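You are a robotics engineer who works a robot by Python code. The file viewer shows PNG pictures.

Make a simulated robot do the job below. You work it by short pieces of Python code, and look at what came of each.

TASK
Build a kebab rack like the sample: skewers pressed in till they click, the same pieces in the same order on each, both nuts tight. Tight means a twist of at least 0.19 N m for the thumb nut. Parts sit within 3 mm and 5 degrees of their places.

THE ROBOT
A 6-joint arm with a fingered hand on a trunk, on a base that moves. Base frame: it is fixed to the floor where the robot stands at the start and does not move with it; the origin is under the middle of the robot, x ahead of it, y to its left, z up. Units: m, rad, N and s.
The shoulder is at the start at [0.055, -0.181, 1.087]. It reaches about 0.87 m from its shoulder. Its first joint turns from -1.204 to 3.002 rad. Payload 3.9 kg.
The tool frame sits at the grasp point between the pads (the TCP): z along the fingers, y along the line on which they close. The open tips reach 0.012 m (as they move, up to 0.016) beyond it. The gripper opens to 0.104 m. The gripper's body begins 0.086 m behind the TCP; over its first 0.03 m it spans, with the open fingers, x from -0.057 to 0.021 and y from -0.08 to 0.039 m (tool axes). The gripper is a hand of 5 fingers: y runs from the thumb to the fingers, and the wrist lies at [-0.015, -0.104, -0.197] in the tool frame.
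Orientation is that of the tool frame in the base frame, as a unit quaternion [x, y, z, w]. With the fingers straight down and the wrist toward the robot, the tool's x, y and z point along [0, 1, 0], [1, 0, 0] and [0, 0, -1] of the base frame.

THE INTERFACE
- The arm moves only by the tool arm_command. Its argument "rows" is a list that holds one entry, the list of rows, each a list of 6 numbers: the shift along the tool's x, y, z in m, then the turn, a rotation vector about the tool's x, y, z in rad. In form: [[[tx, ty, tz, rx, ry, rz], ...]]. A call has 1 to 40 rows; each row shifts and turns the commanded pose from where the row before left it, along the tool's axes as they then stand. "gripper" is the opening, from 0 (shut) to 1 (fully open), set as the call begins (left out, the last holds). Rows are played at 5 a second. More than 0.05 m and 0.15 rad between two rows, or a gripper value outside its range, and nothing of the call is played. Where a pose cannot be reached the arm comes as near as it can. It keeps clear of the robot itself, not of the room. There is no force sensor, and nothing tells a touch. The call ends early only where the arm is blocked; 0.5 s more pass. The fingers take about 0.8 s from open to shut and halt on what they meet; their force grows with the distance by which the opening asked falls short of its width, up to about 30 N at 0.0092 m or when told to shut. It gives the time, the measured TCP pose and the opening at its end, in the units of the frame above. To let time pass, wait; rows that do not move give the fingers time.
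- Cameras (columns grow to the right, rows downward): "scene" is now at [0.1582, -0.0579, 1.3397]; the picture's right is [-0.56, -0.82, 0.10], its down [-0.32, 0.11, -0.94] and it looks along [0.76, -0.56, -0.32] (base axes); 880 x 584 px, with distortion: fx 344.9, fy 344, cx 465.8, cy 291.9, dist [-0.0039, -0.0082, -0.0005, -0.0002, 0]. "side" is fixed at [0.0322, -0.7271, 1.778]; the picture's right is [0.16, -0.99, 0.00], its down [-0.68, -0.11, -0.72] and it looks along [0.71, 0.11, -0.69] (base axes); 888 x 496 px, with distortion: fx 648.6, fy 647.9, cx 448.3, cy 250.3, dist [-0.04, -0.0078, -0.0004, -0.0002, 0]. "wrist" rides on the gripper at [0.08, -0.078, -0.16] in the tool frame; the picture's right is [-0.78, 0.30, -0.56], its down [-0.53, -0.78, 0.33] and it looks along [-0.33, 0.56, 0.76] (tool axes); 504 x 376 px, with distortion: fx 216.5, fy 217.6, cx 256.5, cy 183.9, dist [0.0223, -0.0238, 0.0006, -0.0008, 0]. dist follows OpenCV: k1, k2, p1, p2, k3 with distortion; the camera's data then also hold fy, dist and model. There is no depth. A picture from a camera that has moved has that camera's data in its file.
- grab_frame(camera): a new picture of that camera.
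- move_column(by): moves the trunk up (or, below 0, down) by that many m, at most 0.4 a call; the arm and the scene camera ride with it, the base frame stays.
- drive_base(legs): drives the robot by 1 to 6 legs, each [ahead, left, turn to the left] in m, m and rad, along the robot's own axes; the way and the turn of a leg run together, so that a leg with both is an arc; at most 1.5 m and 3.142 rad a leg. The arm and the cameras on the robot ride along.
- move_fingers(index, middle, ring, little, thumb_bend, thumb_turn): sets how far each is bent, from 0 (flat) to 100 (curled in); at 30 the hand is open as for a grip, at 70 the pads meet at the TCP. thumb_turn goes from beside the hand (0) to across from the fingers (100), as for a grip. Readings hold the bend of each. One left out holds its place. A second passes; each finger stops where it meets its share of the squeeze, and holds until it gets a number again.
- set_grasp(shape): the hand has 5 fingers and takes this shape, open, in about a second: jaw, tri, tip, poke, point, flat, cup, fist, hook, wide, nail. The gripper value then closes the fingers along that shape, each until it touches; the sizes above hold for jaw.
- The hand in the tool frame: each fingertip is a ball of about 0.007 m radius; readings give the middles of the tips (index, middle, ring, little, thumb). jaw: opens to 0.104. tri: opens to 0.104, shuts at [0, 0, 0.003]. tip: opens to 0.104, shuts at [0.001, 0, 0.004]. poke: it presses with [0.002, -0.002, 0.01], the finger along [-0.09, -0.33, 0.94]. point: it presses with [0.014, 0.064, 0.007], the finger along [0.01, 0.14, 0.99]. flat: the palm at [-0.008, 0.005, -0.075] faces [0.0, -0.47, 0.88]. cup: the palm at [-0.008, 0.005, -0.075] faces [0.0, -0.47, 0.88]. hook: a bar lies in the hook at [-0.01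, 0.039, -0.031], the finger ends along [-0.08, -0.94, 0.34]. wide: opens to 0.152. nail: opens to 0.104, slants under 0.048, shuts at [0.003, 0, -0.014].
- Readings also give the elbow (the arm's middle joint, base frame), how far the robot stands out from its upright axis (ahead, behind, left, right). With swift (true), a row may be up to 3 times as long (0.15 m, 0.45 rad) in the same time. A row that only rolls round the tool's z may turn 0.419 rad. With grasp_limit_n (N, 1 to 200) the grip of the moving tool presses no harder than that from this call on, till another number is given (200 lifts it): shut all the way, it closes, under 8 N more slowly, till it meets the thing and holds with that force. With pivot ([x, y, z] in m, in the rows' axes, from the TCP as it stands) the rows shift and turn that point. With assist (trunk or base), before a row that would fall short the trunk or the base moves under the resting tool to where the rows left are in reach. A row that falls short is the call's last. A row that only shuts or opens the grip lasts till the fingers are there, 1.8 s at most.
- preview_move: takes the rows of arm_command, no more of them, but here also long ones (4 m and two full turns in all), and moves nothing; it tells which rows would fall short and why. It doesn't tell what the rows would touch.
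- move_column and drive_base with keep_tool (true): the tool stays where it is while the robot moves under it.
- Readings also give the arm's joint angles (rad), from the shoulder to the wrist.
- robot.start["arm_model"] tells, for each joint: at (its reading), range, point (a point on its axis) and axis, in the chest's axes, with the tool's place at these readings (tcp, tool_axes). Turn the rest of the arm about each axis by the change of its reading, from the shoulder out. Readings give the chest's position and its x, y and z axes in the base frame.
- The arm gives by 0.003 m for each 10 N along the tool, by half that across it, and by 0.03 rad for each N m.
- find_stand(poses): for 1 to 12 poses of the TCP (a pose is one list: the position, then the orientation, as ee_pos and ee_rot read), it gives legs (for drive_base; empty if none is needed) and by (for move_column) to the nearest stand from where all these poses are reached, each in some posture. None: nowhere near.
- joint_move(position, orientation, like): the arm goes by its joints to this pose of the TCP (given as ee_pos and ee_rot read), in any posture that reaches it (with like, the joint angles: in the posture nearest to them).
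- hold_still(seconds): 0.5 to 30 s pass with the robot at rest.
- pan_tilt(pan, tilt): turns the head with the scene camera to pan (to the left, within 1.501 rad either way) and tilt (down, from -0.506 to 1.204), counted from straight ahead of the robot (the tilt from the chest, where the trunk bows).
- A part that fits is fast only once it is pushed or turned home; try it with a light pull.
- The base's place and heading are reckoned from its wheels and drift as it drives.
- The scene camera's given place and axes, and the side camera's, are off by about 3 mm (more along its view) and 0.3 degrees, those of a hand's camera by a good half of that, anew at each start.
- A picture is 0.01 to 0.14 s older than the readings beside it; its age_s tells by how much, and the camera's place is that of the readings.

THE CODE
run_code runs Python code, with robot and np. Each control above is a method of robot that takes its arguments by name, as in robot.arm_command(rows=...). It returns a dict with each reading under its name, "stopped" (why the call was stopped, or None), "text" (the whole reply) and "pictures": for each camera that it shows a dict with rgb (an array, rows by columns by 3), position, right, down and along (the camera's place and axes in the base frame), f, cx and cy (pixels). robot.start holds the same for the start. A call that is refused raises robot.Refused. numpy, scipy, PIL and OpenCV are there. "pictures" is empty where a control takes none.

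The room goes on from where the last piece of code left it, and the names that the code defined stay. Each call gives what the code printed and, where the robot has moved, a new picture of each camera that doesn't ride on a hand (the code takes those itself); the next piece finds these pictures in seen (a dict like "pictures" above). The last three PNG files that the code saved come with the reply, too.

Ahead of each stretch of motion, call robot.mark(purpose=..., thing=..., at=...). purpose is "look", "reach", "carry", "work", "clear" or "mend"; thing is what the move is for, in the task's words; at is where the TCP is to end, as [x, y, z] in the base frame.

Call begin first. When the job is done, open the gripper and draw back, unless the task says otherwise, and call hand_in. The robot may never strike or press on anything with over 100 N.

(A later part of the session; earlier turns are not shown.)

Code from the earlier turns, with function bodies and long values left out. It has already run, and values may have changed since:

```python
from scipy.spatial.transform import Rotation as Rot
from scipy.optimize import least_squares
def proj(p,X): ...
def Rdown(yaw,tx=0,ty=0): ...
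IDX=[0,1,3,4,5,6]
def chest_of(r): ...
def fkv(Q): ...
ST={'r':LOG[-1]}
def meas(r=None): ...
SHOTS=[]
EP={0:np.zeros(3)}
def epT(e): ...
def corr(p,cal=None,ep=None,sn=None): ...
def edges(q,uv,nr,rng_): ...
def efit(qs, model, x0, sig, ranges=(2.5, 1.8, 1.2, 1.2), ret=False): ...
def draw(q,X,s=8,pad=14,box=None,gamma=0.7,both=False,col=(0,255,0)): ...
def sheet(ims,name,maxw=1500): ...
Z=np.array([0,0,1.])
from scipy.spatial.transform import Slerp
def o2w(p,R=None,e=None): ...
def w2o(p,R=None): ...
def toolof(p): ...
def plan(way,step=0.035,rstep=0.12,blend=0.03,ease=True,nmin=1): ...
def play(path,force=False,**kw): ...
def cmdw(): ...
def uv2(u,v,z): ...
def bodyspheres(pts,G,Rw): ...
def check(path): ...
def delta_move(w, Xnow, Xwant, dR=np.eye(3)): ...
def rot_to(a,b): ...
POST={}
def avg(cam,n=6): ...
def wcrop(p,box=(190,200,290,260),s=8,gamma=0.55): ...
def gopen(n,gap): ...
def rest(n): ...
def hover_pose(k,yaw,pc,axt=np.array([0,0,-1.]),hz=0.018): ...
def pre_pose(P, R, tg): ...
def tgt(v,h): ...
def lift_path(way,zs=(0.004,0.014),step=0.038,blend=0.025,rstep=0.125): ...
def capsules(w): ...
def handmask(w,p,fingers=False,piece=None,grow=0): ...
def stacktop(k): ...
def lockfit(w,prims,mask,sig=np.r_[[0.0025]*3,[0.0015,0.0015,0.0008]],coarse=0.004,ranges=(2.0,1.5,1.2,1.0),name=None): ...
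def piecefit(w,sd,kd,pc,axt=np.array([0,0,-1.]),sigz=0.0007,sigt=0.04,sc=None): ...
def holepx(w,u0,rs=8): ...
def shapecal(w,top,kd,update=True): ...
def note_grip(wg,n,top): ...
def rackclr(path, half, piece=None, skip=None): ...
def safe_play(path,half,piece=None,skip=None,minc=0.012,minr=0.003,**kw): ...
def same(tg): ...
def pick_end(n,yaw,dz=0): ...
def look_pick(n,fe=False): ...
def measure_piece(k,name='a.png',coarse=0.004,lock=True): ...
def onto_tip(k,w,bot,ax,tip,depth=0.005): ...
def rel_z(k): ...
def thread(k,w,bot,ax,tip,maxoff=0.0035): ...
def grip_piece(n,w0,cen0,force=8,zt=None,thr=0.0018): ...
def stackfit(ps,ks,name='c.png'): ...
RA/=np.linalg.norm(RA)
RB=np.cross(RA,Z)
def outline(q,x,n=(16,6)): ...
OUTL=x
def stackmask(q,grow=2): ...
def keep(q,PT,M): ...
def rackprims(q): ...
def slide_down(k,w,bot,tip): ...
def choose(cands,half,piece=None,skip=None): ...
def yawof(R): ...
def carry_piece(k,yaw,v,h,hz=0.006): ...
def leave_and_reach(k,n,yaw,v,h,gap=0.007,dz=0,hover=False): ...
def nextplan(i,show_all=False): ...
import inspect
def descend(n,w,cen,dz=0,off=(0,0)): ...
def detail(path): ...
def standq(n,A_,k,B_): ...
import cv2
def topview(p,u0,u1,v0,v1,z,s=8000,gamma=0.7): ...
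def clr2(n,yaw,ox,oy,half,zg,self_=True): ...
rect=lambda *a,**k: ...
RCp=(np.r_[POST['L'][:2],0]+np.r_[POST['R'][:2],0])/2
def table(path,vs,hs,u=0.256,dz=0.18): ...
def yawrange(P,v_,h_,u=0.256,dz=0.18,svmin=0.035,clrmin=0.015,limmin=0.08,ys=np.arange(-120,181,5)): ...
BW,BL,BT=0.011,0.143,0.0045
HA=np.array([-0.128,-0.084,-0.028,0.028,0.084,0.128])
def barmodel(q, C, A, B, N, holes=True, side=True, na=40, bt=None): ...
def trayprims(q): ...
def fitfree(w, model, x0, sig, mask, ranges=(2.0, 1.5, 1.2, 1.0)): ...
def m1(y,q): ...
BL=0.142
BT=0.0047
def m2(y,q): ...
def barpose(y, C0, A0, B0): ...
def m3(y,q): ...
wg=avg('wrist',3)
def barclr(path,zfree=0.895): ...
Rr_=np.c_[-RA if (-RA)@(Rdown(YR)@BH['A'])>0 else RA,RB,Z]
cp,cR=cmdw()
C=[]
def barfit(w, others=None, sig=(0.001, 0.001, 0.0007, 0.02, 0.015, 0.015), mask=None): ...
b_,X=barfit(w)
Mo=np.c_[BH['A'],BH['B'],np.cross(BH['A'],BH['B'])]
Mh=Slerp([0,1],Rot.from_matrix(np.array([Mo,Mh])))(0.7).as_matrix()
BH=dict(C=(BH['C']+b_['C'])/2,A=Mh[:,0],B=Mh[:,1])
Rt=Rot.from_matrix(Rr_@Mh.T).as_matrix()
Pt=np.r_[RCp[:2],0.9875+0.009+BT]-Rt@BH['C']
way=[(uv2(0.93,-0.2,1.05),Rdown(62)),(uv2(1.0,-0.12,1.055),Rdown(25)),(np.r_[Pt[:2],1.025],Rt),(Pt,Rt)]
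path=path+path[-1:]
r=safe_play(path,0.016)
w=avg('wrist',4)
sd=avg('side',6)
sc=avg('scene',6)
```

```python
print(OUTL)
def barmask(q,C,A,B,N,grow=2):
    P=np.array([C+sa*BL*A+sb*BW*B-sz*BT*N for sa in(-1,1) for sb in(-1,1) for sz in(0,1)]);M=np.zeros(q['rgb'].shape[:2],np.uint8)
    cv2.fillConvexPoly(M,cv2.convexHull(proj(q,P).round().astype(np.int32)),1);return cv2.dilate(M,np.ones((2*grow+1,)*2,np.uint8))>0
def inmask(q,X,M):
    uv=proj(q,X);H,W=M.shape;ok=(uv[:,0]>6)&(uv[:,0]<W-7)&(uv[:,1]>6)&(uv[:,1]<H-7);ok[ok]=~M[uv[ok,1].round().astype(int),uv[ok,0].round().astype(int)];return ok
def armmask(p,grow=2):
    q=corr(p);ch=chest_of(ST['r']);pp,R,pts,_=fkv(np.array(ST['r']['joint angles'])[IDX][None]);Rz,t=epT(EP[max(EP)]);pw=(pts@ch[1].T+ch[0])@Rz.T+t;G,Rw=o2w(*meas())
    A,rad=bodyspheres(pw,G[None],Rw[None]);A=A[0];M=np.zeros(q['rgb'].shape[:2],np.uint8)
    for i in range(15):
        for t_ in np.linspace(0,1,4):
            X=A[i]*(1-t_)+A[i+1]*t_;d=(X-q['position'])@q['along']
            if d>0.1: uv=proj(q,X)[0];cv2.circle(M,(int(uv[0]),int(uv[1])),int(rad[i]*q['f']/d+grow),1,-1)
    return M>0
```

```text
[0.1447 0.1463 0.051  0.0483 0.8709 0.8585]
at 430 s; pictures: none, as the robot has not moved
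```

```python
def blob(p,u0,sx=1.3,sy=0.8,rng=2.0):
    # dark blob centre
    g=np.asarray(p.get('rgbf',p['rgb'])).astype(float).mean(2);x0,y0=int(round(u0[0])),int(round(u0[1]));ys,xs=np.mgrid[y0-2:y0+3,x0-5:x0+6];d=g[ys,xs]
    def f(t):
        return (t[2]+t[4]*(xs-x0)+t[5]*(ys-y0)-t[3]*np.exp(-.5*(((xs-t[0])/t[6])**2+((ys-t[1])/t[7])**2))-d).ravel().tolist()+[(t[6]-sx)*10,(t[7]-sy)*10,(t[0]-u0[0])*0.5,(t[1]-u0[1])*0.5]
    t=least_squares(f,[u0[0],u0[1],np.median(d),30,0,0,sx,sy]).x;return t[:2],t[3]
def lockview(p,M,sig):
    # small turn of a far camera's picture so that the rack lines up
    p.setdefault('_c',{});return lockfit(p,rackprims,M,sig=sig,coarse=0.003,ranges=(1.5,1.2,1.0))
def measure_bar(w,sd,sc,show=True,use=(1,1,1)):
    tp,tR=toolof(w);C,A,B=tp+tR@BH['C'],tR@BH['A'],tR@BH['B'];N=np.cross(A,B);hm=handmask(w,w,True)
    Xr=lockfit(w,rackprims,hm|barmask(corr(w),C,A,B,N,3),coarse=0.004)
    tp,tR=toolof(w);C0,A0,B0=tp+tR@BH['C'],tR@BH['A'],tR@BH['B'];N0=np.cross(A0,B0)
    Ms=armmask(sd)|handmask(w,sd,True,grow=1);Mc=armmask(sc)|handmask(w,sc,True,grow=1)
    Xc=lockview(sc,Mc|barmask(corr(sc),C0,A0,B0,N0,1),np.r_[[0.003]*3,[0.0003]*3])
    qw,qs,qc=corr(w),corr(sd),corr(sc);qw['mask']=hm;qs['mask']=Ms;qc['mask']=Mc
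    # side camera: pixel offset of the rack
    Xs,Ts=rackprims(qs);ok=inmask(qs,Xs,Ms|barmask(qs,C0,A0,B0,N0,1));Xs,Ts=Xs[ok],Ts[ok];x_,s_=efit([qs],lambda x,q:(Xs+RA*x[0]+Z*x[1],Ts),[0,0],[.001,.001],ranges=(1.5,1.2,1));print('side rack offset',(x_*1e3).round(2))
    qs['position']=qs['position']-RA*x_[0]-Z*x_[1]
    y=np.zeros(6);sg=np.array([.0006,.0006,.0006,.02,.012,.012]);X0,T0=barmodel(qw,C0,A0,B0,N0,side=False,na=60);low=(np.abs((X0-C0)@B0+BW)<1e-5)&(np.abs(T0@A0)>0.999);sel=inmask(qw,X0,hm)
    def mw(y):
        C,A,B,N=barpose(y,C0,A0,B0);X,T=barmodel(qw,C,A,B,N,side=False,na=60);X[low]-=BT*N;return X[sel],T[sel]
    H=[]
    for q,p,M,us in((qs,sd,Ms,use[1]),(qc,sc,Mc,use[2])):
        for a_ in HA:
            X=C0+a_*A0
            if us and inmask(q,X[None],M)[0]:
                u_,amp=blob(p,proj(q,X)[0])
                if amp>12: H.append((q,a_,u_,p['cam']))
    for rg in(2.2,1.6,1.2,1.0):
        X,T=mw(y);uv=proj(qw,X);t2=proj(qw,X+T*1e-4)-uv;t2/=np.linalg.norm(t2,axis=1)[:,None];nr=np.c_[t2[:,1],-t2[:,0]];off,wt=edges(qw,uv,nr,rg);e=uv+nr*off[:,None];wt=wt*np.where(low[sel],0.3,1)
        def f(y):
            r_=((proj(qw,mw(y)[0])-e)*nr).sum(1);s_=0.3*rg;C,A,B,N=barpose(y,C0,A0,B0)
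            return np.r_[np.sqrt(wt)*np.sign(r_)*s_*np.sqrt(np.log1p((r_/s_)**2))/0.5,np.concatenate([(proj(q,C+a_*A)[0]-u_)/0.3 for q,a_,u_,_ in H]+[[]]),y/sg]
        so=least_squares(f,y,x_scale=sg);y=so.x
    C,A,B,N=barpose(y,C0,A0,B0);print('in hand',(y*1e3).round(1),'sd',(np.sqrt(np.diag(np.linalg.inv(so.jac.T@so.jac)))*1e3).round(1))
    print('hole res px',[(c_[:2],int(a_*1e3),(u_-proj(q,C+a_*A)[0]).round(1).tolist()) for q,a_,u_,c_ in H])
    for s_,a_ in(('L',-0.128),('R',0.128)):
        d=C+a_*A-BT*N-np.r_[POST[s_][:2],0.9875];print(s_,'bottom of hole - stud top: left,away,up',np.round([d@RA*1e3,d@RB*1e3,d[2]*1e3],2))
    print('roll mrad',round(B[2]*1e3,1))
    if show:
        P_=np.vstack([barmodel(qs,C,A,B,N,holes=False,side=False,na=14)[0],C+HA[:,None]*A,[np.r_[POST[s_][:2],0.9875] for s_ in 'LR']])
        sheet([draw(qw,np.vstack([mw(y)[0],Xr[inmask(qw,Xr,hm)]]),4,8,gamma=0.6)],'a.png',1900);sheet([draw(qs,P_,9,8,gamma=0.7),draw(qc,P_,10,8,gamma=0.7)],'b.png',1900)
    return C,A,B,N
Cb,Ab,Bb,Nb=measure_bar(w,sd,sc)
```

```text
lock [-0.1  0.6 -1.7 -1.4 -0.4  0.3] n 54 mad 0.28
lock [ 0.3  1.3 -0.1 -0.1 -0.7  0. ] n 103 mad 0.33
side rack offset [0.26 1.74]
in hand [  0.6  -0.1  -1.6  20.4   7.  -12. ] sd [ 0.1  0.2  0.3 15.9  3.3  2.5]
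hole res px [('si', -128, [-0.1, 0.6]), ('si', -84, [-0.1, 0.5]), ('si', 28, [-0.2, 0.7]), ('si', 84, [0.5, 0.6]), ('si', 128, [-0.1, 0.4]), ('sc', -128, [0.3, 0.3]), ('sc', -84, [0.3, 0.2]), ('sc', 84, [-0.0, -0.4]), ('sc', 128, [-0.0, -0.5])]
L bottom of hole - stud top: left,away,up [-0.86  0.66 10.21]
R bottom of hole - stud top: left,away,up [-1.45 -3.88  8.74]
roll mrad 19.4
at 430 s; pictures: a.png, b.png
```

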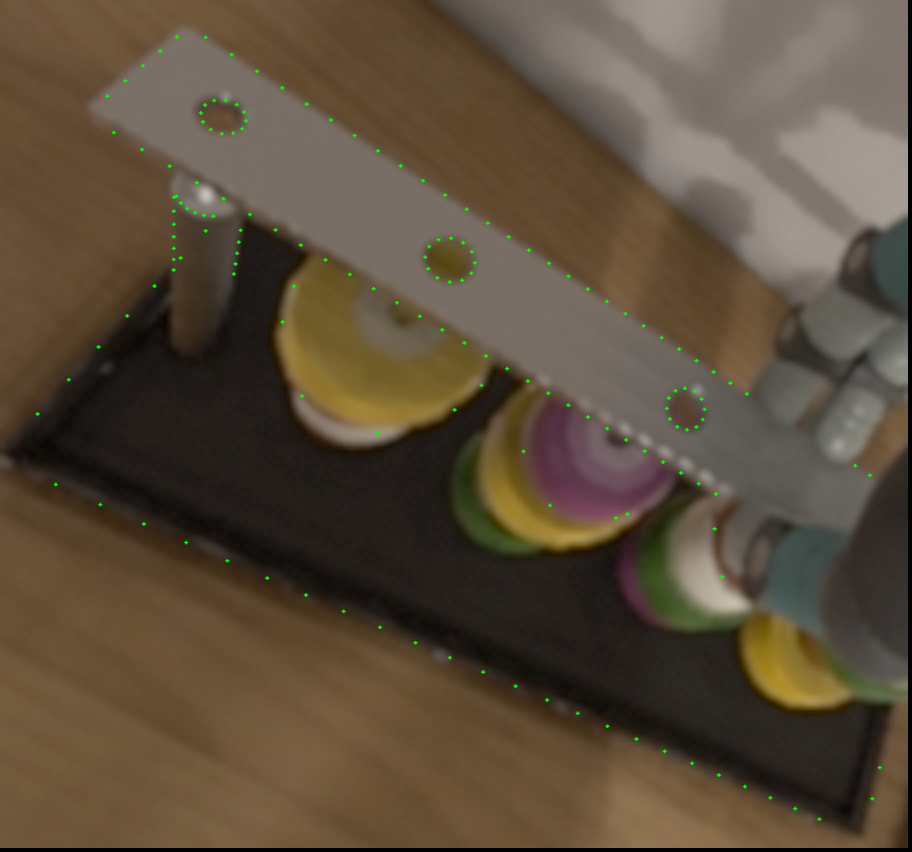

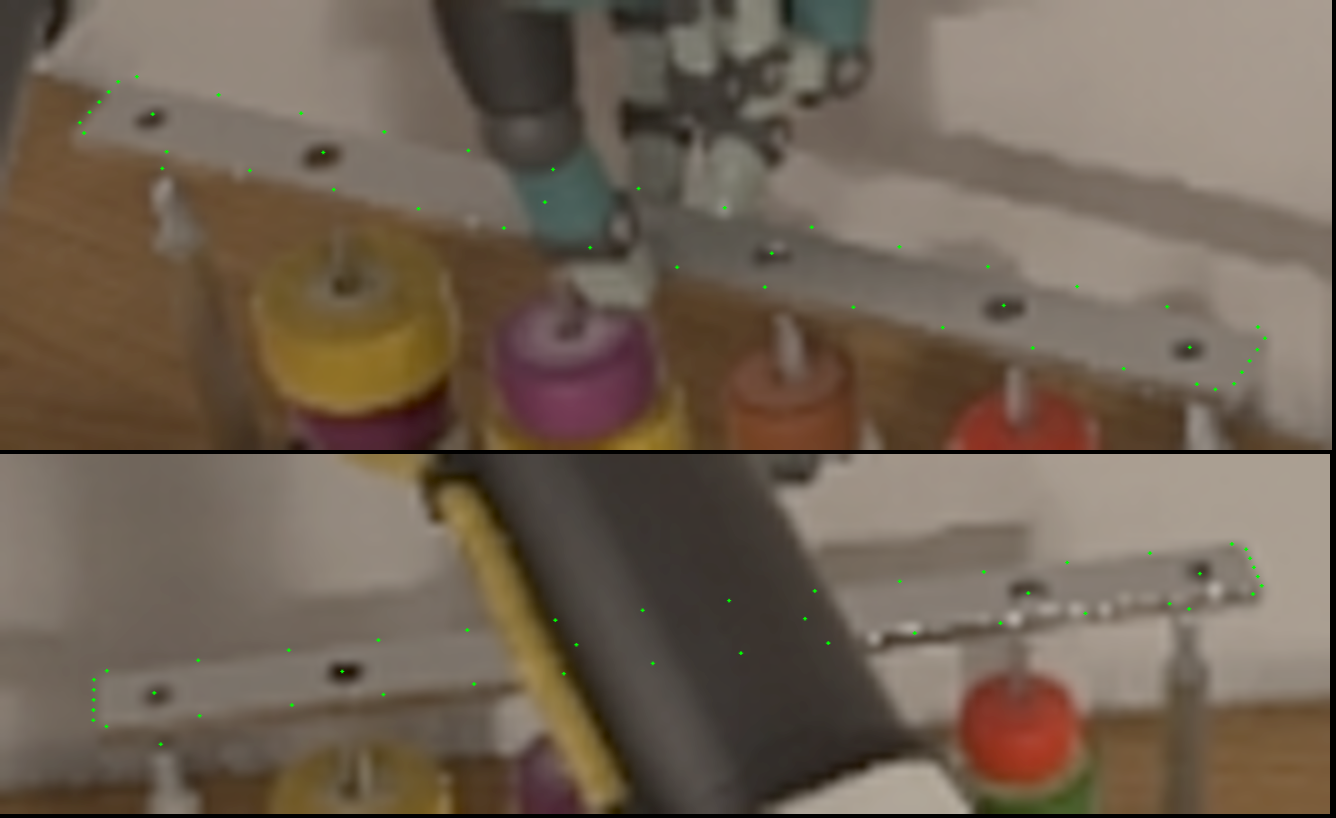

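```python
src=inspect.getsource(measure_bar).replace("qs['position']=qs['position']-RA*x_[0]-Z*x_[1]","qs['position']=qs['position']-(RA*x_[0]+Z*x_[1])*SOFF");exec(src,globals())
SOFF=0.3
for us in((1,0,0),(1,1,0),(1,0,1),(1,1,1)):
    print('--',us);Cb,Ab,Bb,Nb=measure_bar(w,sd,sc,show=us==(1,1,1),use=us)
wl=[p for p in SHOTS if p['cam']=='wrist' and 'rgbf' in p][-3:];print([p['i'] for p in wl])
for p in wl: print(p['i'],[np.round(holepx(p,u_,4),2) for u_ in([107.5,137],[165,173])])
qw=corr(w);print(proj(qw,Cb+HA[:2,None]*Ab))
sheet([wcrop(p,(60,100,200,200),4.4,0.6) for p in wl]+[wcrop(w,(260,250,380,330),8,0.6)],'c.png',1900)
```

```text
-- (1, 0, 0)
lock [-0.1  0.6 -1.7 -1.4 -0.4  0.3] n 54 mad 0.28
lock [ 0.3  1.3 -0.1 -0.1 -0.7  0. ] n 103 mad 0.33
side rack offset [0.26 1.74]
in hand [ 0.5 -0.6 -0.1  7.3  9.4 -8.2] sd [ 0.1  0.3  0.5 14.9  5.2  3. ]
hole res px []
L bottom of hole - stud top: left,away,up [-0.69 -0.29 11.98]
R bottom of hole - stud top: left,away,up [-1.3  -3.87  9.91]
roll mrad 6.4
-- (1, 1, 0)
lock [-0.1  0.6 -1.7 -1.4 -0.4  0.3] n 54 mad 0.28
lock [ 0.3  1.3 -0.1 -0.1 -0.7  0. ] n 103 mad 0.33
side rack offset [0.26 1.74]
in hand [ 0.4 -0.4 -0.7 13.8 10.7 -9.1] sd [ 0.1  0.2  0.3 15.   2.9  2.1]
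hole res px [('si', -128, [0.1, 0.5]), ('si', -84, [-0.0, 0.3]), ('si', 28, [-0.2, 0.4]), ('si', 84, [0.1, 0.1]), ('si', 128, [-0.2, 0.1])]
L bottom of hole - stud top: left,away,up [-0.62 -0.04 11.56]
R bottom of hole - stud top: left,away,up [-1.22 -3.85  9.15]
roll mrad 12.8
-- (1, 0, 1)
lock [-0.1  0.6 -1.7 -1.4 -0.4  0.3] n 54 mad 0.28
lock [ 0.3  1.3 -0.1 -0.1 -0.7  0. ] n 103 mad 0.33
side rack offset [0.26 1.74]
in hand [ 0.4 -0.5 -0.3 12.   6.6 -9.4] sd [ 0.1  0.3  0.3 15.1  4.   2.7]
hole res px [('sc', -128, [0.5, 0.5]), ('sc', -84, [0.5, 0.5]), ('sc', 84, [0.1, 0.1]), ('sc', 128, [0.0, -0.1])]
L bottom of hole - stud top: left,away,up [-0.68 -0.06 11.48]
R bottom of hole - stud top: left,away,up [-1.28 -3.97 10.14]
roll mrad 11.1
-- (1, 1, 1)
lock [-0.1  0.6 -1.7 -1.4 -0.4  0.3] n 54 mad 0.28
lock [ 0.3  1.3 -0.1 -0.1 -0.7  0. ] n 103 mad 0.33
side rack offset [0.26 1.74]
in hand [  0.4  -0.4  -0.7  17.    7.1 -10.5] sd [ 0.1  0.2  0.3 15.2  2.9  2.2]
hole res px [('si', -128, [-0.0, 0.3]), ('si', -84, [-0.1, 0.2]), ('si', 28, [-0.2, 0.5]), ('si', 84, [0.2, 0.2]), ('si', 128, [-0.1, 0.2]), ('sc', -128, [0.5, 0.4]), ('sc', -84, [0.4, 0.4]), ('sc', 84, [0.1, -0.1]), ('sc', 128, [0.0, -0.2])]
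L bottom of hole - stud top: left,away,up [-0.68  0.17 11.07]
R bottom of hole - stud top: left,away,up [-1.28 -3.98  9.59]
roll mrad 16.0
[407, 409, 411]
407 [array([104.03, 138.24]), array([162.23, 174.84])]
409 [array([104.06, 135.97]), array([166.67, 172.11])]
411 [array([109.87, 137.28]), array([161.97, 173.62])]
[[107.7958 137.4318]
 [164.8902 173.3773]]
at 430 s; pictures: a.png, b.png, c.png
```

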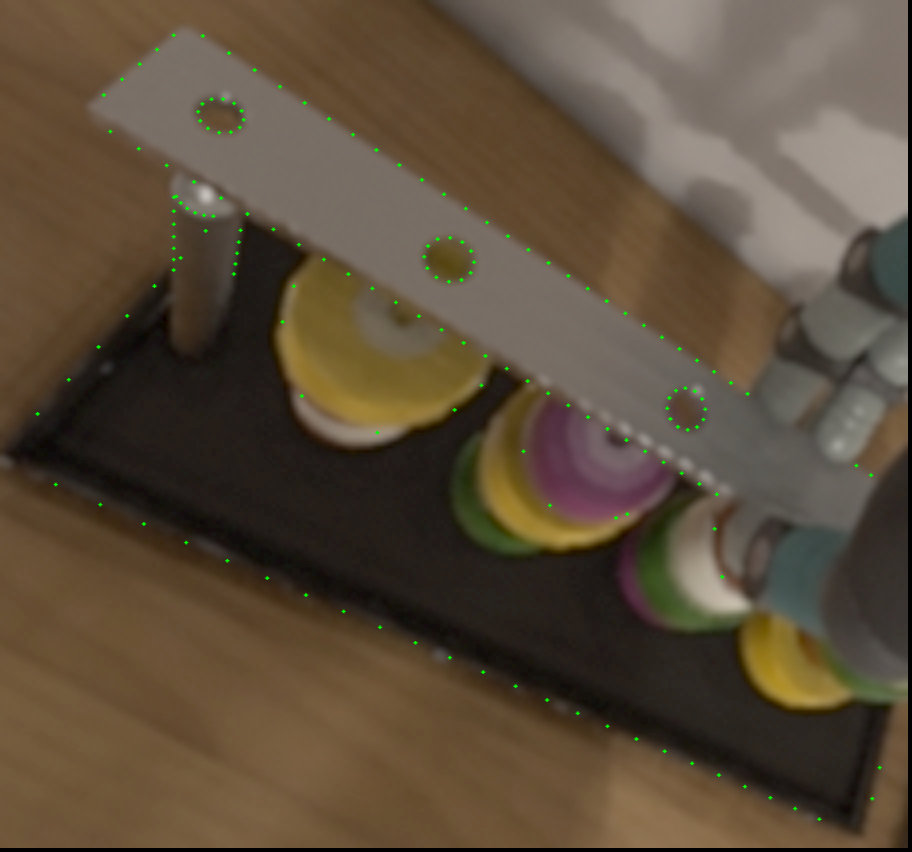

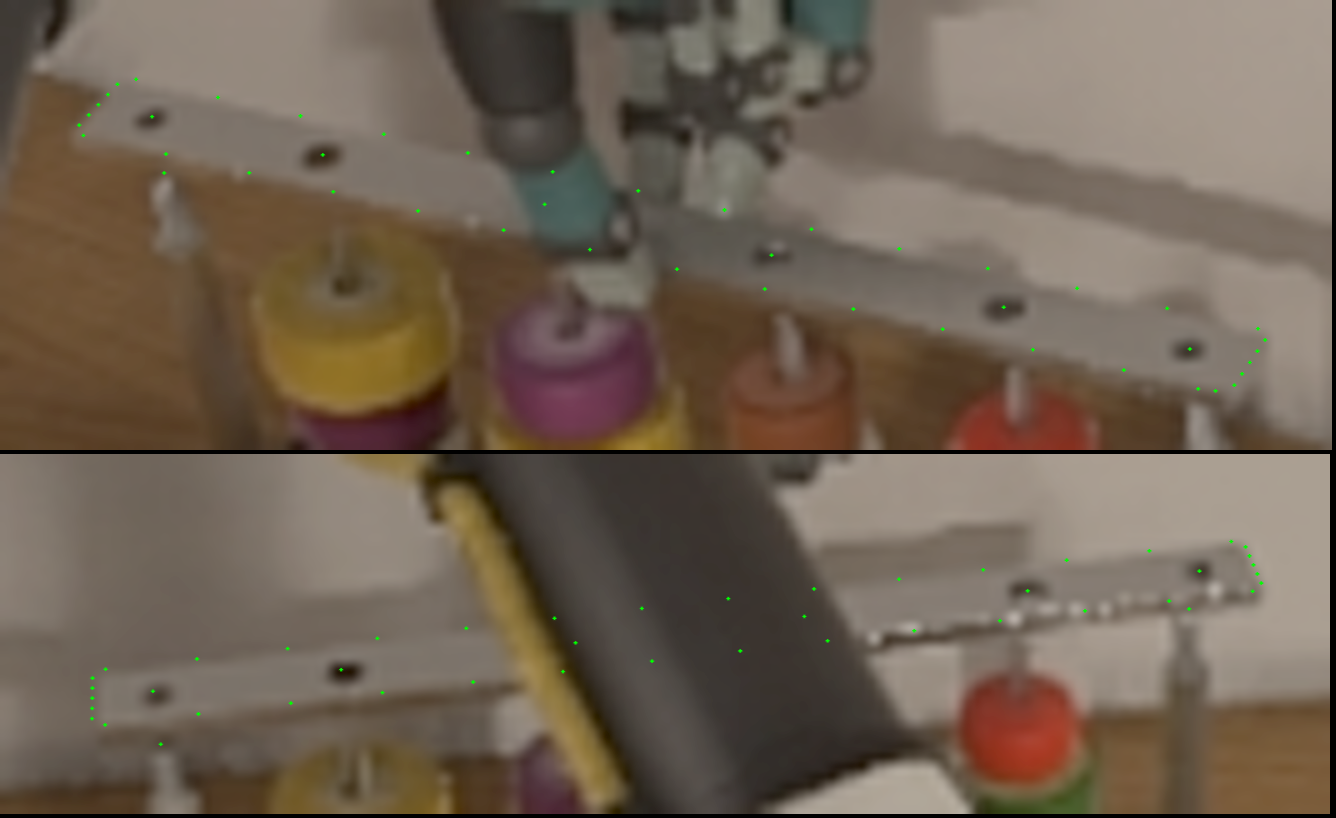

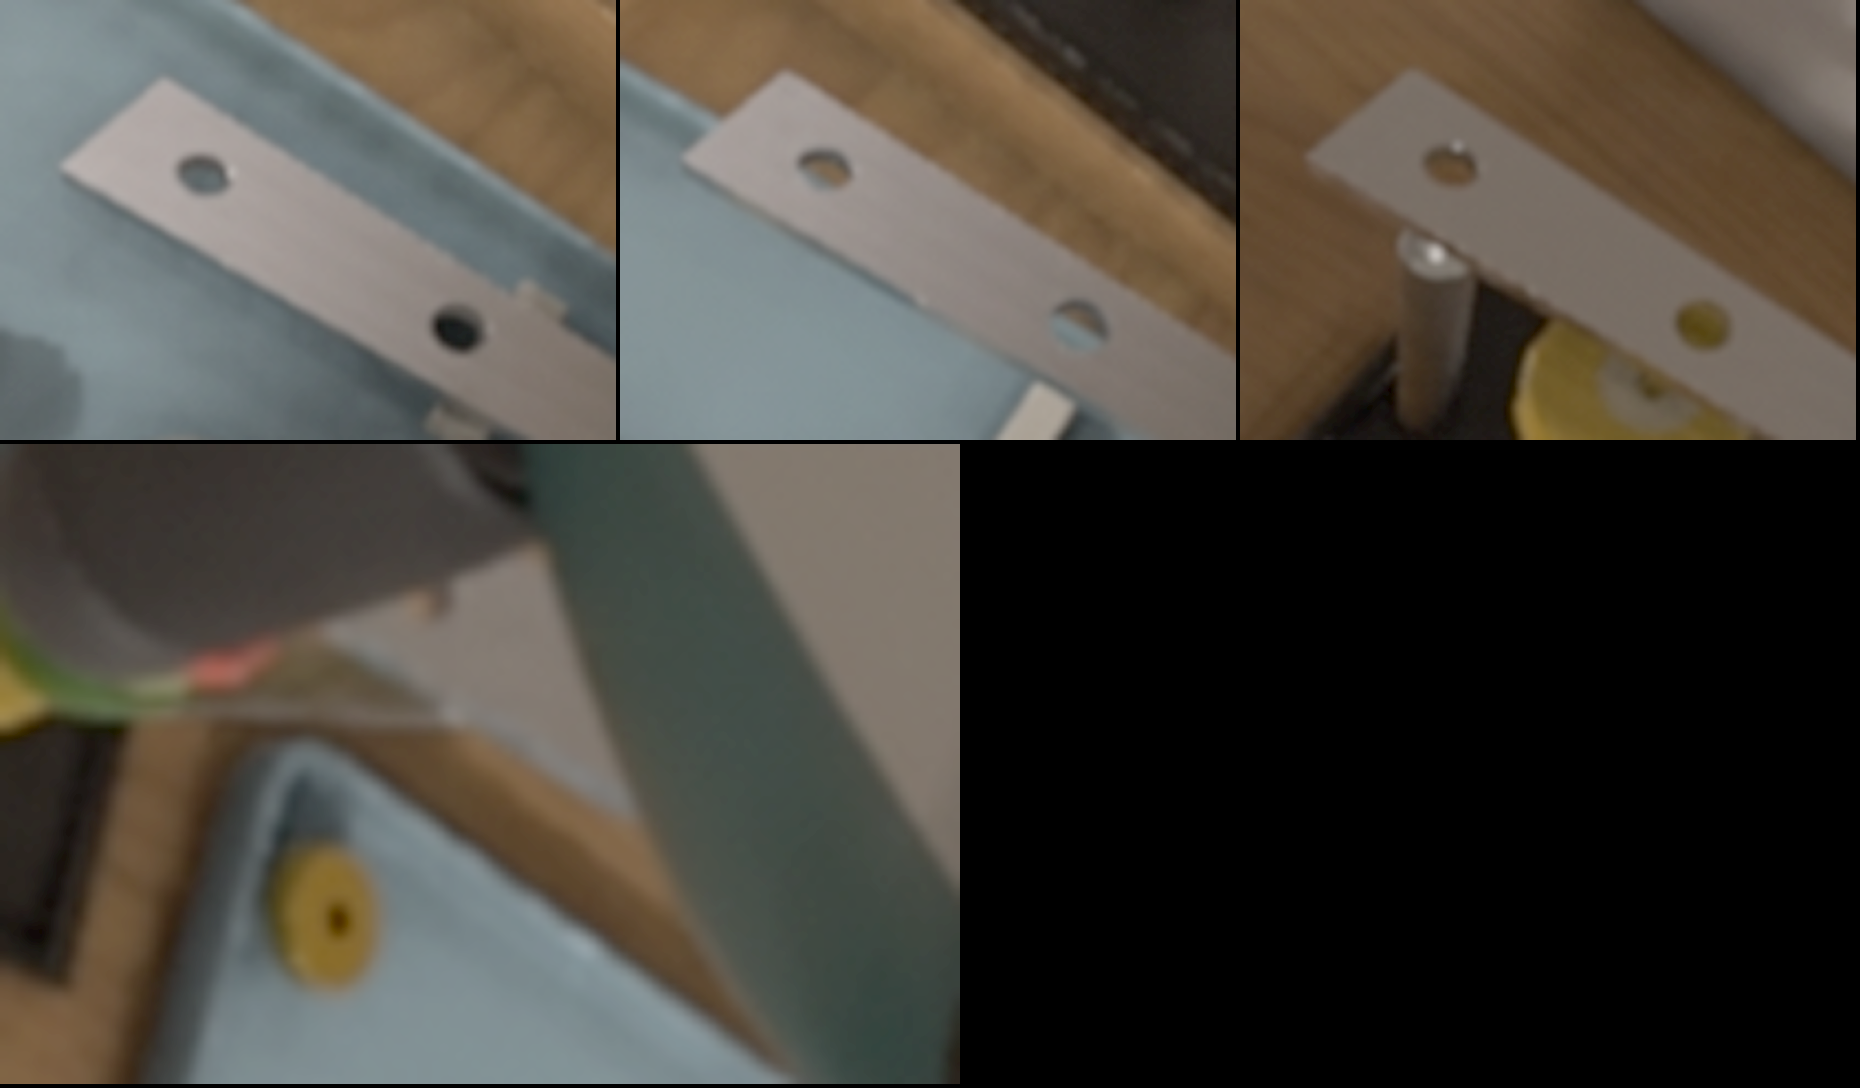

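```python
def bar_target(w,C,A,B,N,h,gain=1.0):
    tp,tR=toolof(w);BH.update(C=(C-tp)@tR,A=A@tR,B=B@tR)
    dR=rot_to(A,-RA);dR=Rot.from_rotvec(Rot.from_matrix(dR).as_rotvec()*gain).as_matrix();X=C-BT*N;Xw=np.r_[X[:2]+(RCp[:2]-X[:2])*gain,0.9875+h]
    p1,R1=delta_move(w,X,Xw,dR);cp,cR=cmdw();print('move mm',((p1-cp)*1e3).round(2),'turn mrad',(Rot.from_matrix(dR).as_rotvec()*1e3).round(1));return p1,R1
p1,R1=bar_target(w,Cb,Ab,Bb,Nb,0.003);cp,cR=cmdw()
path=[w2o(cp+(p1-cp)*[a_,a_,b_],Slerp([0,1],Rot.from_matrix(np.array([cR,R1])))(a_).as_matrix()) for a_,b_ in((0.6,0.35),(1,0.75),(1,1),(1,1))]
r=play(path)
w=avg('wrist',4);sd=avg('side',6);sc=avg('scene',6);Cb,Ab,Bb,Nb=measure_bar(w,sd,sc)
```

```text
move mm [ 2.05  0.73 -7.33] turn mrad [-5.7  0.9 17.6]
t=430.7 rows=4 {'err': 0.0, 'sv': 0.062, 'clr': 0.05, 'lim': 0.57, 'dq': 0.03} world [ 1.0057 -0.2769  0.9962] err mm [0.3 1.2 0.6] mrad [-2.  4. -3.] w 0.0183
lock [-0.4 -0.1  0.5 -2.1  0.9  0.1] n 46 mad 0.37
lock [ 0.8  2.   0.  -0.7 -0.7 -0. ] n 80 mad 0.32
side rack offset [-0.03  1.78]
in hand [ -0.1  -0.2   0.9   2.  -10.4   0.1] sd [ 0.1  0.2  0.3 15.2  2.7  2.1]
hole res px [('si', -128, [-0.0, -0.1]), ('si', -84, [-0.2, -0.2]), ('si', 28, [-0.1, -0.6]), ('si', 84, [-0.2, -0.4]), ('si', 128, [-0.2, -0.0]), ('sc', -128, [0.4, 0.2]), ('sc', -84, [0.3, 0.3]), ('sc', 84, [0.0, 0.1]), ('sc', 128, [-0.1, 0.3])]
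L bottom of hole - stud top: left,away,up [-0.3  -0.32  0.43]
R bottom of hole - stud top: left,away,up [-0.92  0.62  3.73]
roll mrad 15.0
at 431 s; pictures: scene, side, a.png, b.png
```

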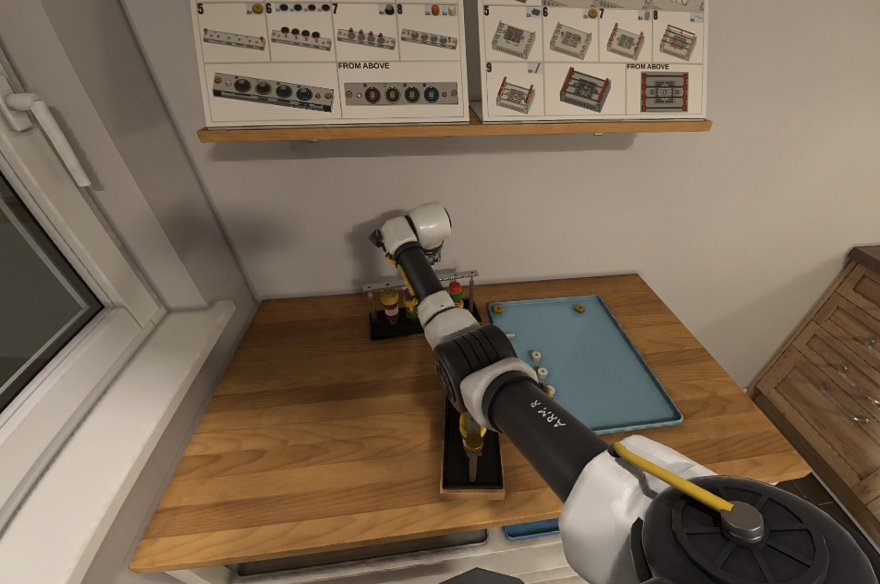

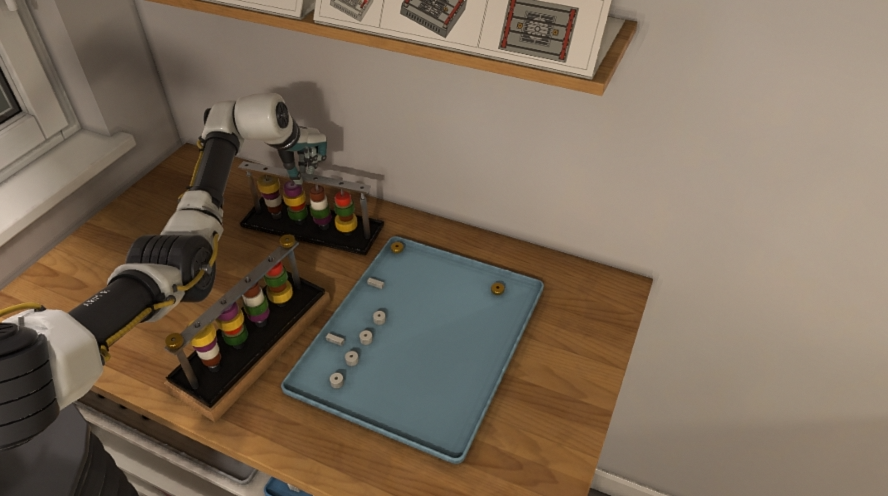

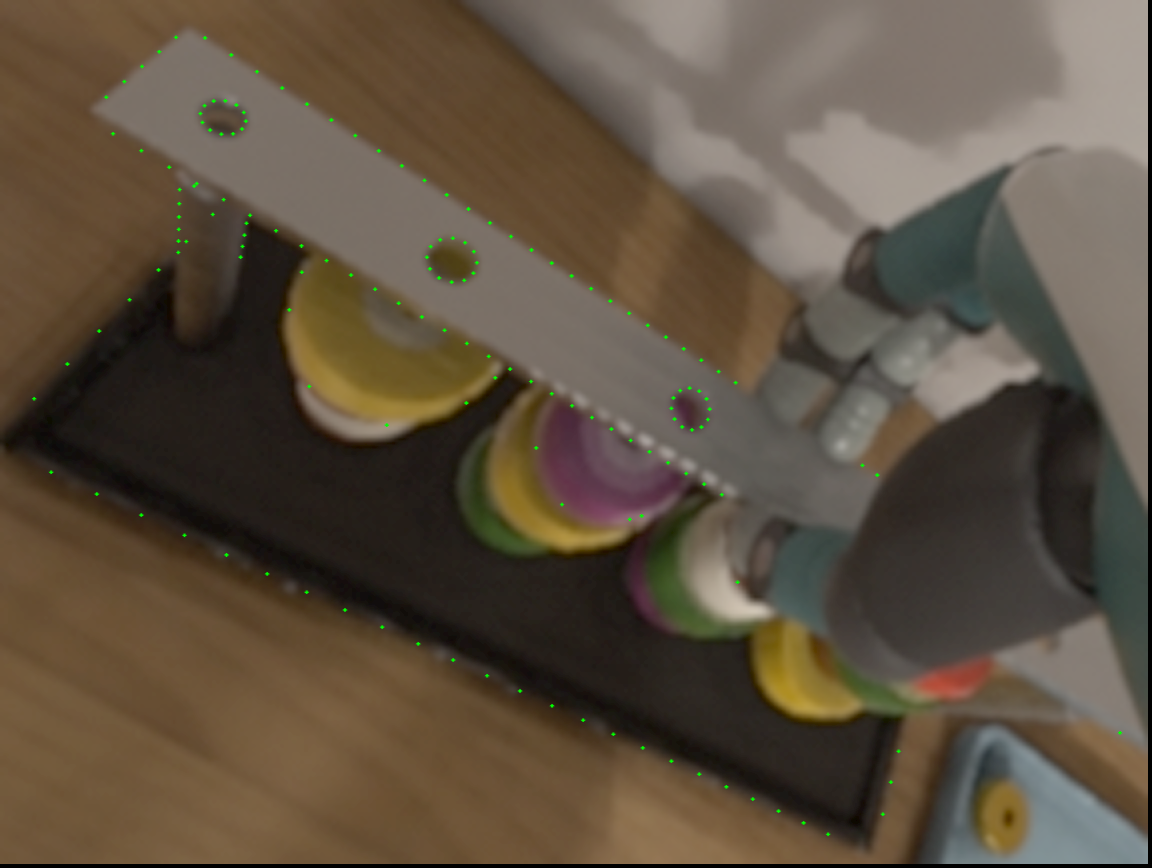

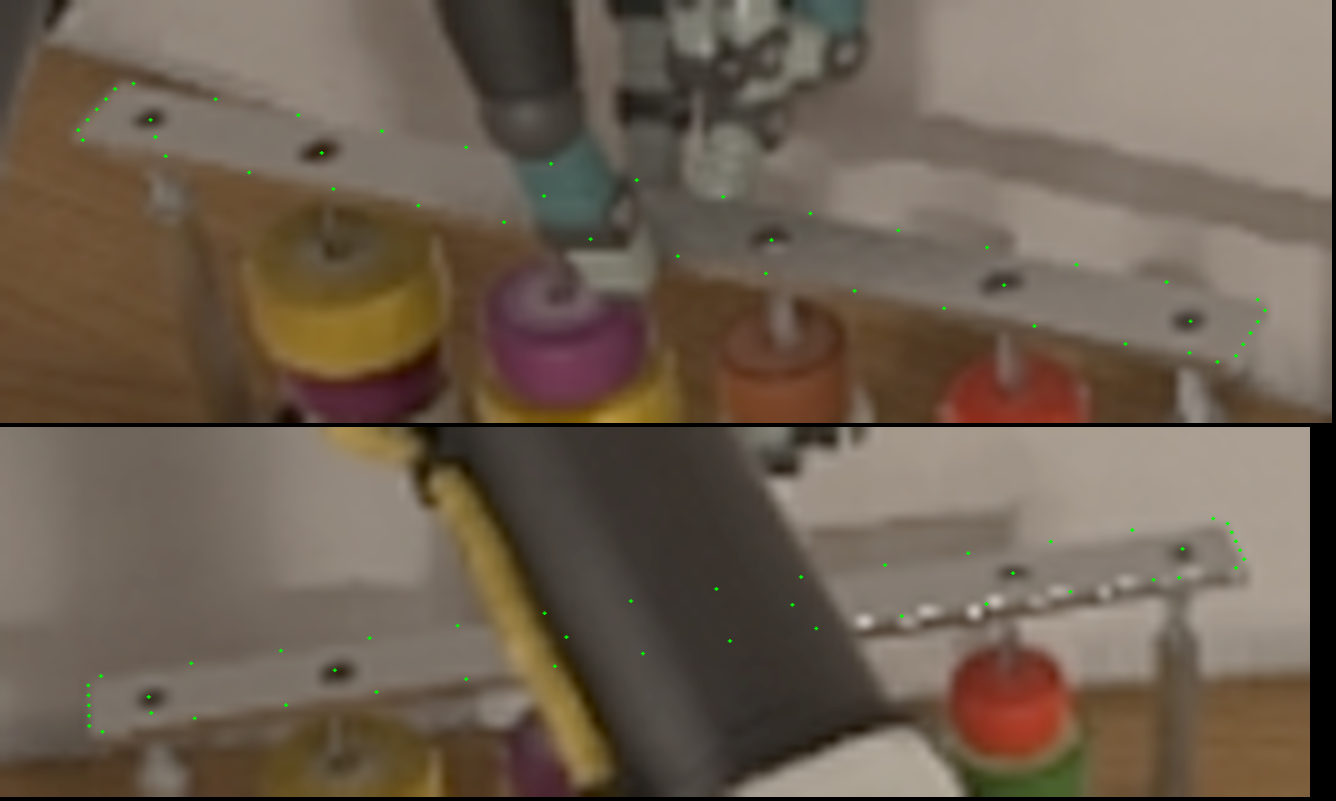

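```python
p1,R1=bar_target(w,Cb,Ab,Bb,Nb,-0.0065,gain=0.7);cp,cR=cmdw()
path=[w2o(cp+(p1-cp)*[a_,a_,b_],Slerp([0,1],Rot.from_matrix(np.array([cR,R1])))(a_).as_matrix()) for a_,b_ in((0.8,0.15),(1,0.4),(1,0.7),(1,1),(1,1))]
r=play(path);print(r['fingertips'])
w=avg('wrist',4);sd=avg('side',6);sc=avg('scene',6);Cb,Ab,Bb,Nb=measure_bar(w,sd,sc)
```

```text
move mm [-0.05  0.38 -8.59] turn mrad [ 8.9 -1.4 -1.6]
t=431.9 rows=5 {'err': 0.0, 'sv': 0.061, 'clr': 0.047, 'lim': 0.57, 'dq': 0.02} world [ 1.005  -0.2788  0.9876] err mm [-0.3 -1.1  0.6] mrad [-2. -2. -4.] w 0.0176
[[0.0097, 0.0151, 0.0047], [-0.0088, 0.0145, 0.0026], [-0.0249, -0.0038, -0.0649], [-0.0376, -0.0056, -0.0711], [0.0, -0.0164, 0.003]]
lock [-0.4  0.3  0.8 -2.2 -0.5  0.1] n 44 mad 0.46
lock [ 0.4  0.8  0.5 -2.1 -0.7 -0. ] n 58 mad 0.27
side rack offset [-0.25  1.94]
in hand [  0.1  -0.7   0.7  -5.7 -10.8   1.8] sd [ 0.1  0.2  0.3 15.7  3.2  2.5]
hole res px [('si', -84, [-0.3, -0.2]), ('si', 28, [-0.1, 0.0]), ('si', 84, [-0.3, -0.1]), ('sc', -84, [0.2, -0.2]), ('sc', 84, [0.0, 0.1]), ('sc', 128, [0.9, -0.2])]
L bottom of hole - stud top: left,away,up [-0.06 -0.52 -7.71]
R bottom of hole - stud top: left,away,up [-0.69  0.68 -4.87]
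roll mrad 13.2
at 432 s; pictures: scene, side, a.png, b.png
```

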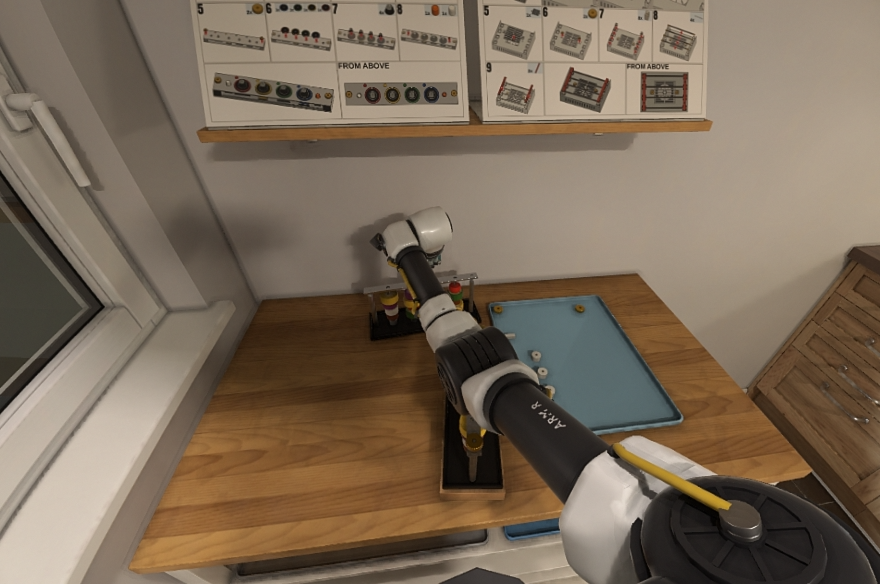

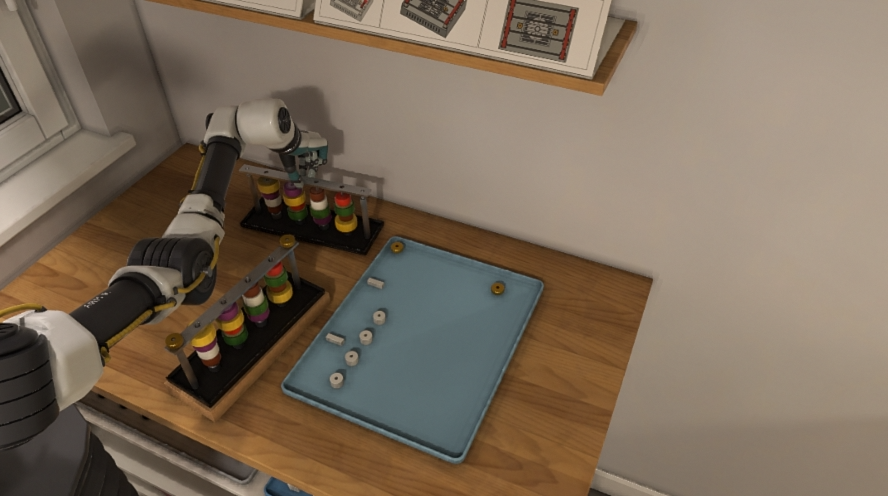

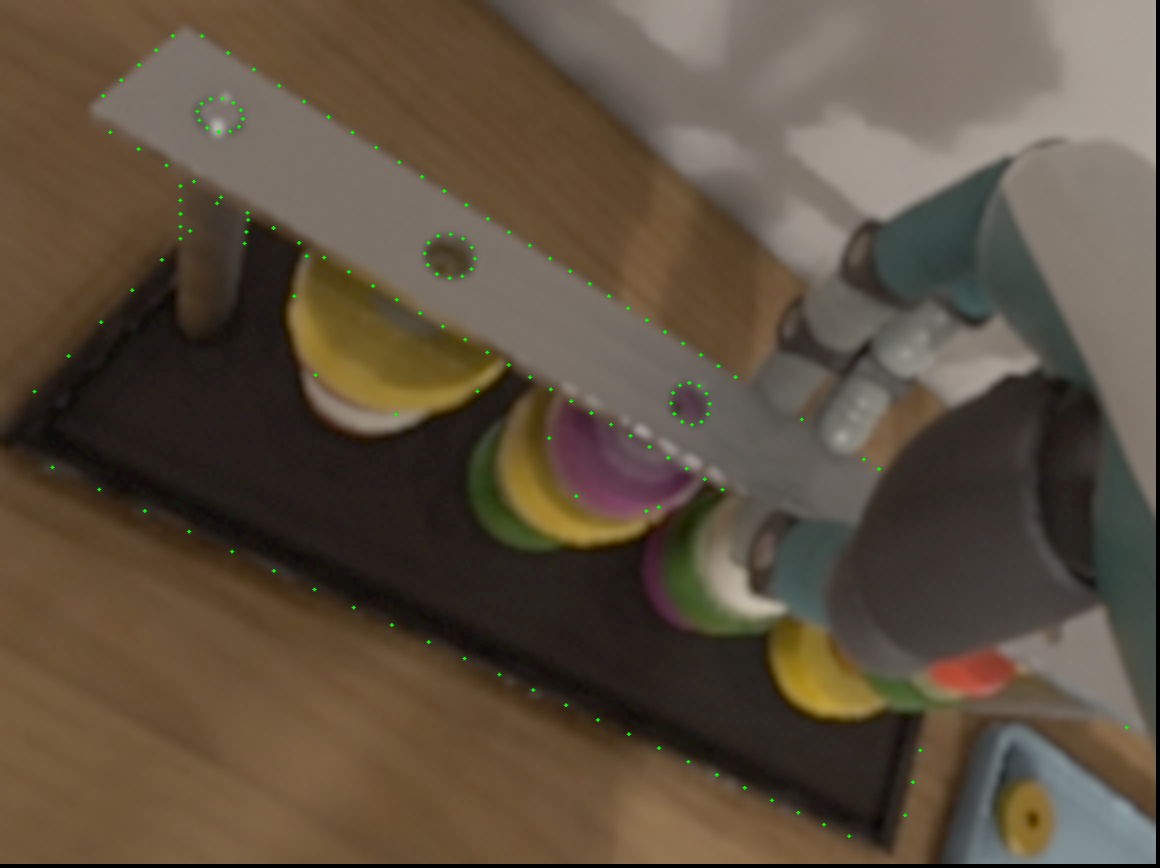

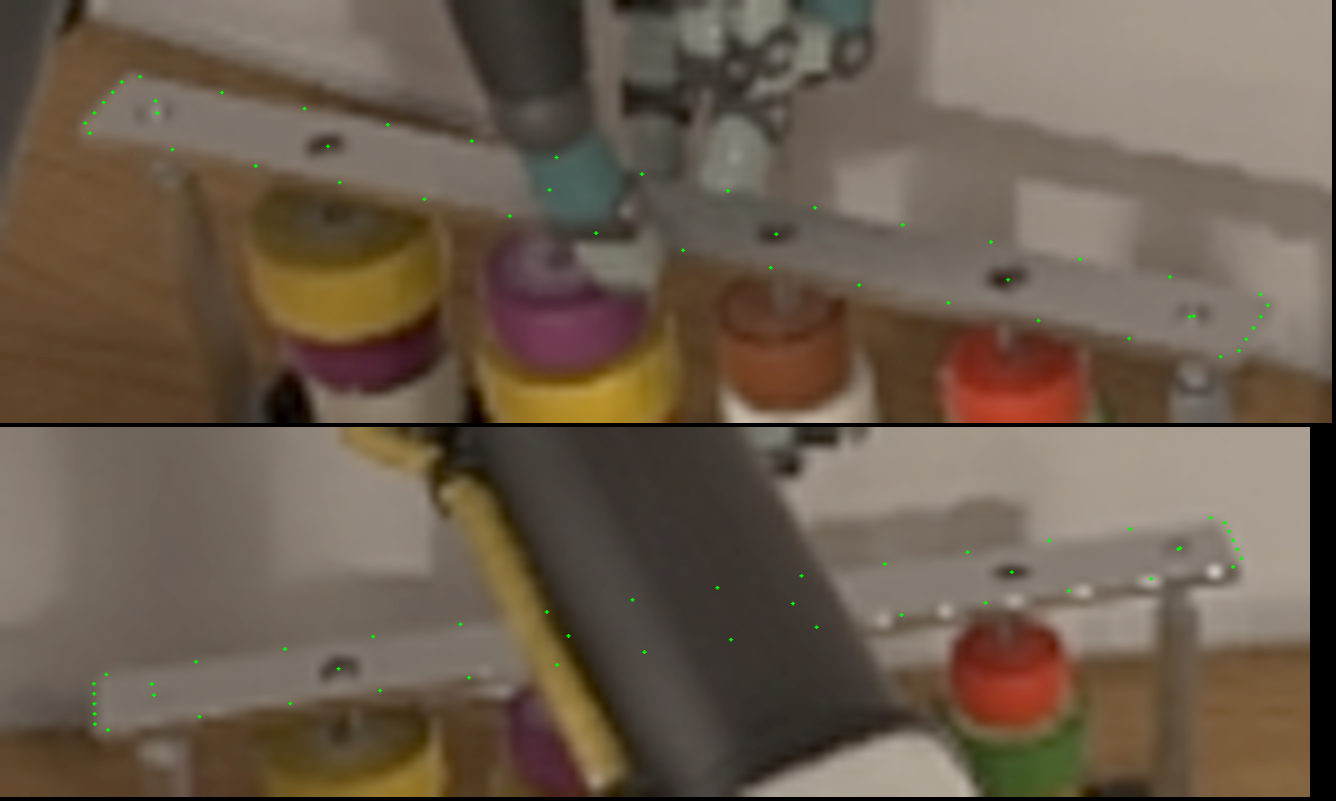

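```python
p1,R1=bar_target(w,Cb,Ab,Bb,Nb,-0.0158,gain=0.5);cp,cR=cmdw()
path=[w2o(cp+(p1-cp)*[a_,a_,b_],Slerp([0,1],Rot.from_matrix(np.array([cR,R1])))(a_).as_matrix()) for a_,b_ in((0.8,0.3),(1,0.65),(1,0.9),(1,1))]
r=play(path);print(r['fingertips'])
w=avg('wrist',4);sd=avg('side',6);sc=avg('scene',6);Cb,Ab,Bb,Nb=measure_bar(w,sd,sc)
```

```text
move mm [-0.02  0.16 -9.51] turn mrad [ 5.5 -0.9 -1.7]
t=433.5 rows=4 {'err': 0.0, 'sv': 0.06, 'clr': 0.044, 'lim': 0.57, 'dq': 0.02} world [ 1.0054 -0.2778  0.9768] err mm [ 0.1 -0.2 -0.7] mrad [-7. -1. -3.] w 0.0176
[[0.0097, 0.0151, 0.0047], [-0.0088, 0.0145, 0.0026], [-0.0249, -0.0038, -0.0649], [-0.0376, -0.0056, -0.0711], [0.0, -0.0164, 0.003]]
lock [-1.1 -0.1  0.5 -2.4 -0.7  0.1] n 38 mad 0.39
lock [-0.3  0.9  1.1 -2.1 -0.7  0. ] n 49 mad 0.2
side rack offset [-0.22  1.92]
in hand [ 1.1  1.  -0.6 -7.8 19.4  7.1] sd [ 0.2  0.3  0.3 17.3  3.5  2.8]
hole res px [('si', -128, [0.3, -0.3]), ('si', -84, [-0.4, -0.2]), ('si', 28, [0.8, -0.1]), ('si', 84, [0.1, 0.2]), ('si', 128, [0.8, -0.6]), ('sc', -128, [0.4, 0.1]), ('sc', -84, [-0.1, 0.2]), ('sc', 84, [0.0, 0.9]), ('sc', 128, [-0.2, -0.4])]
L bottom of hole - stud top: left,away,up [ -1.44  -0.74 -15.34]
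R bottom of hole - stud top: left,away,up [ -2.06   1.98 -17.3 ]
roll mrad 7.8
at 434 s; pictures: scene, side, a.png, b.png
```

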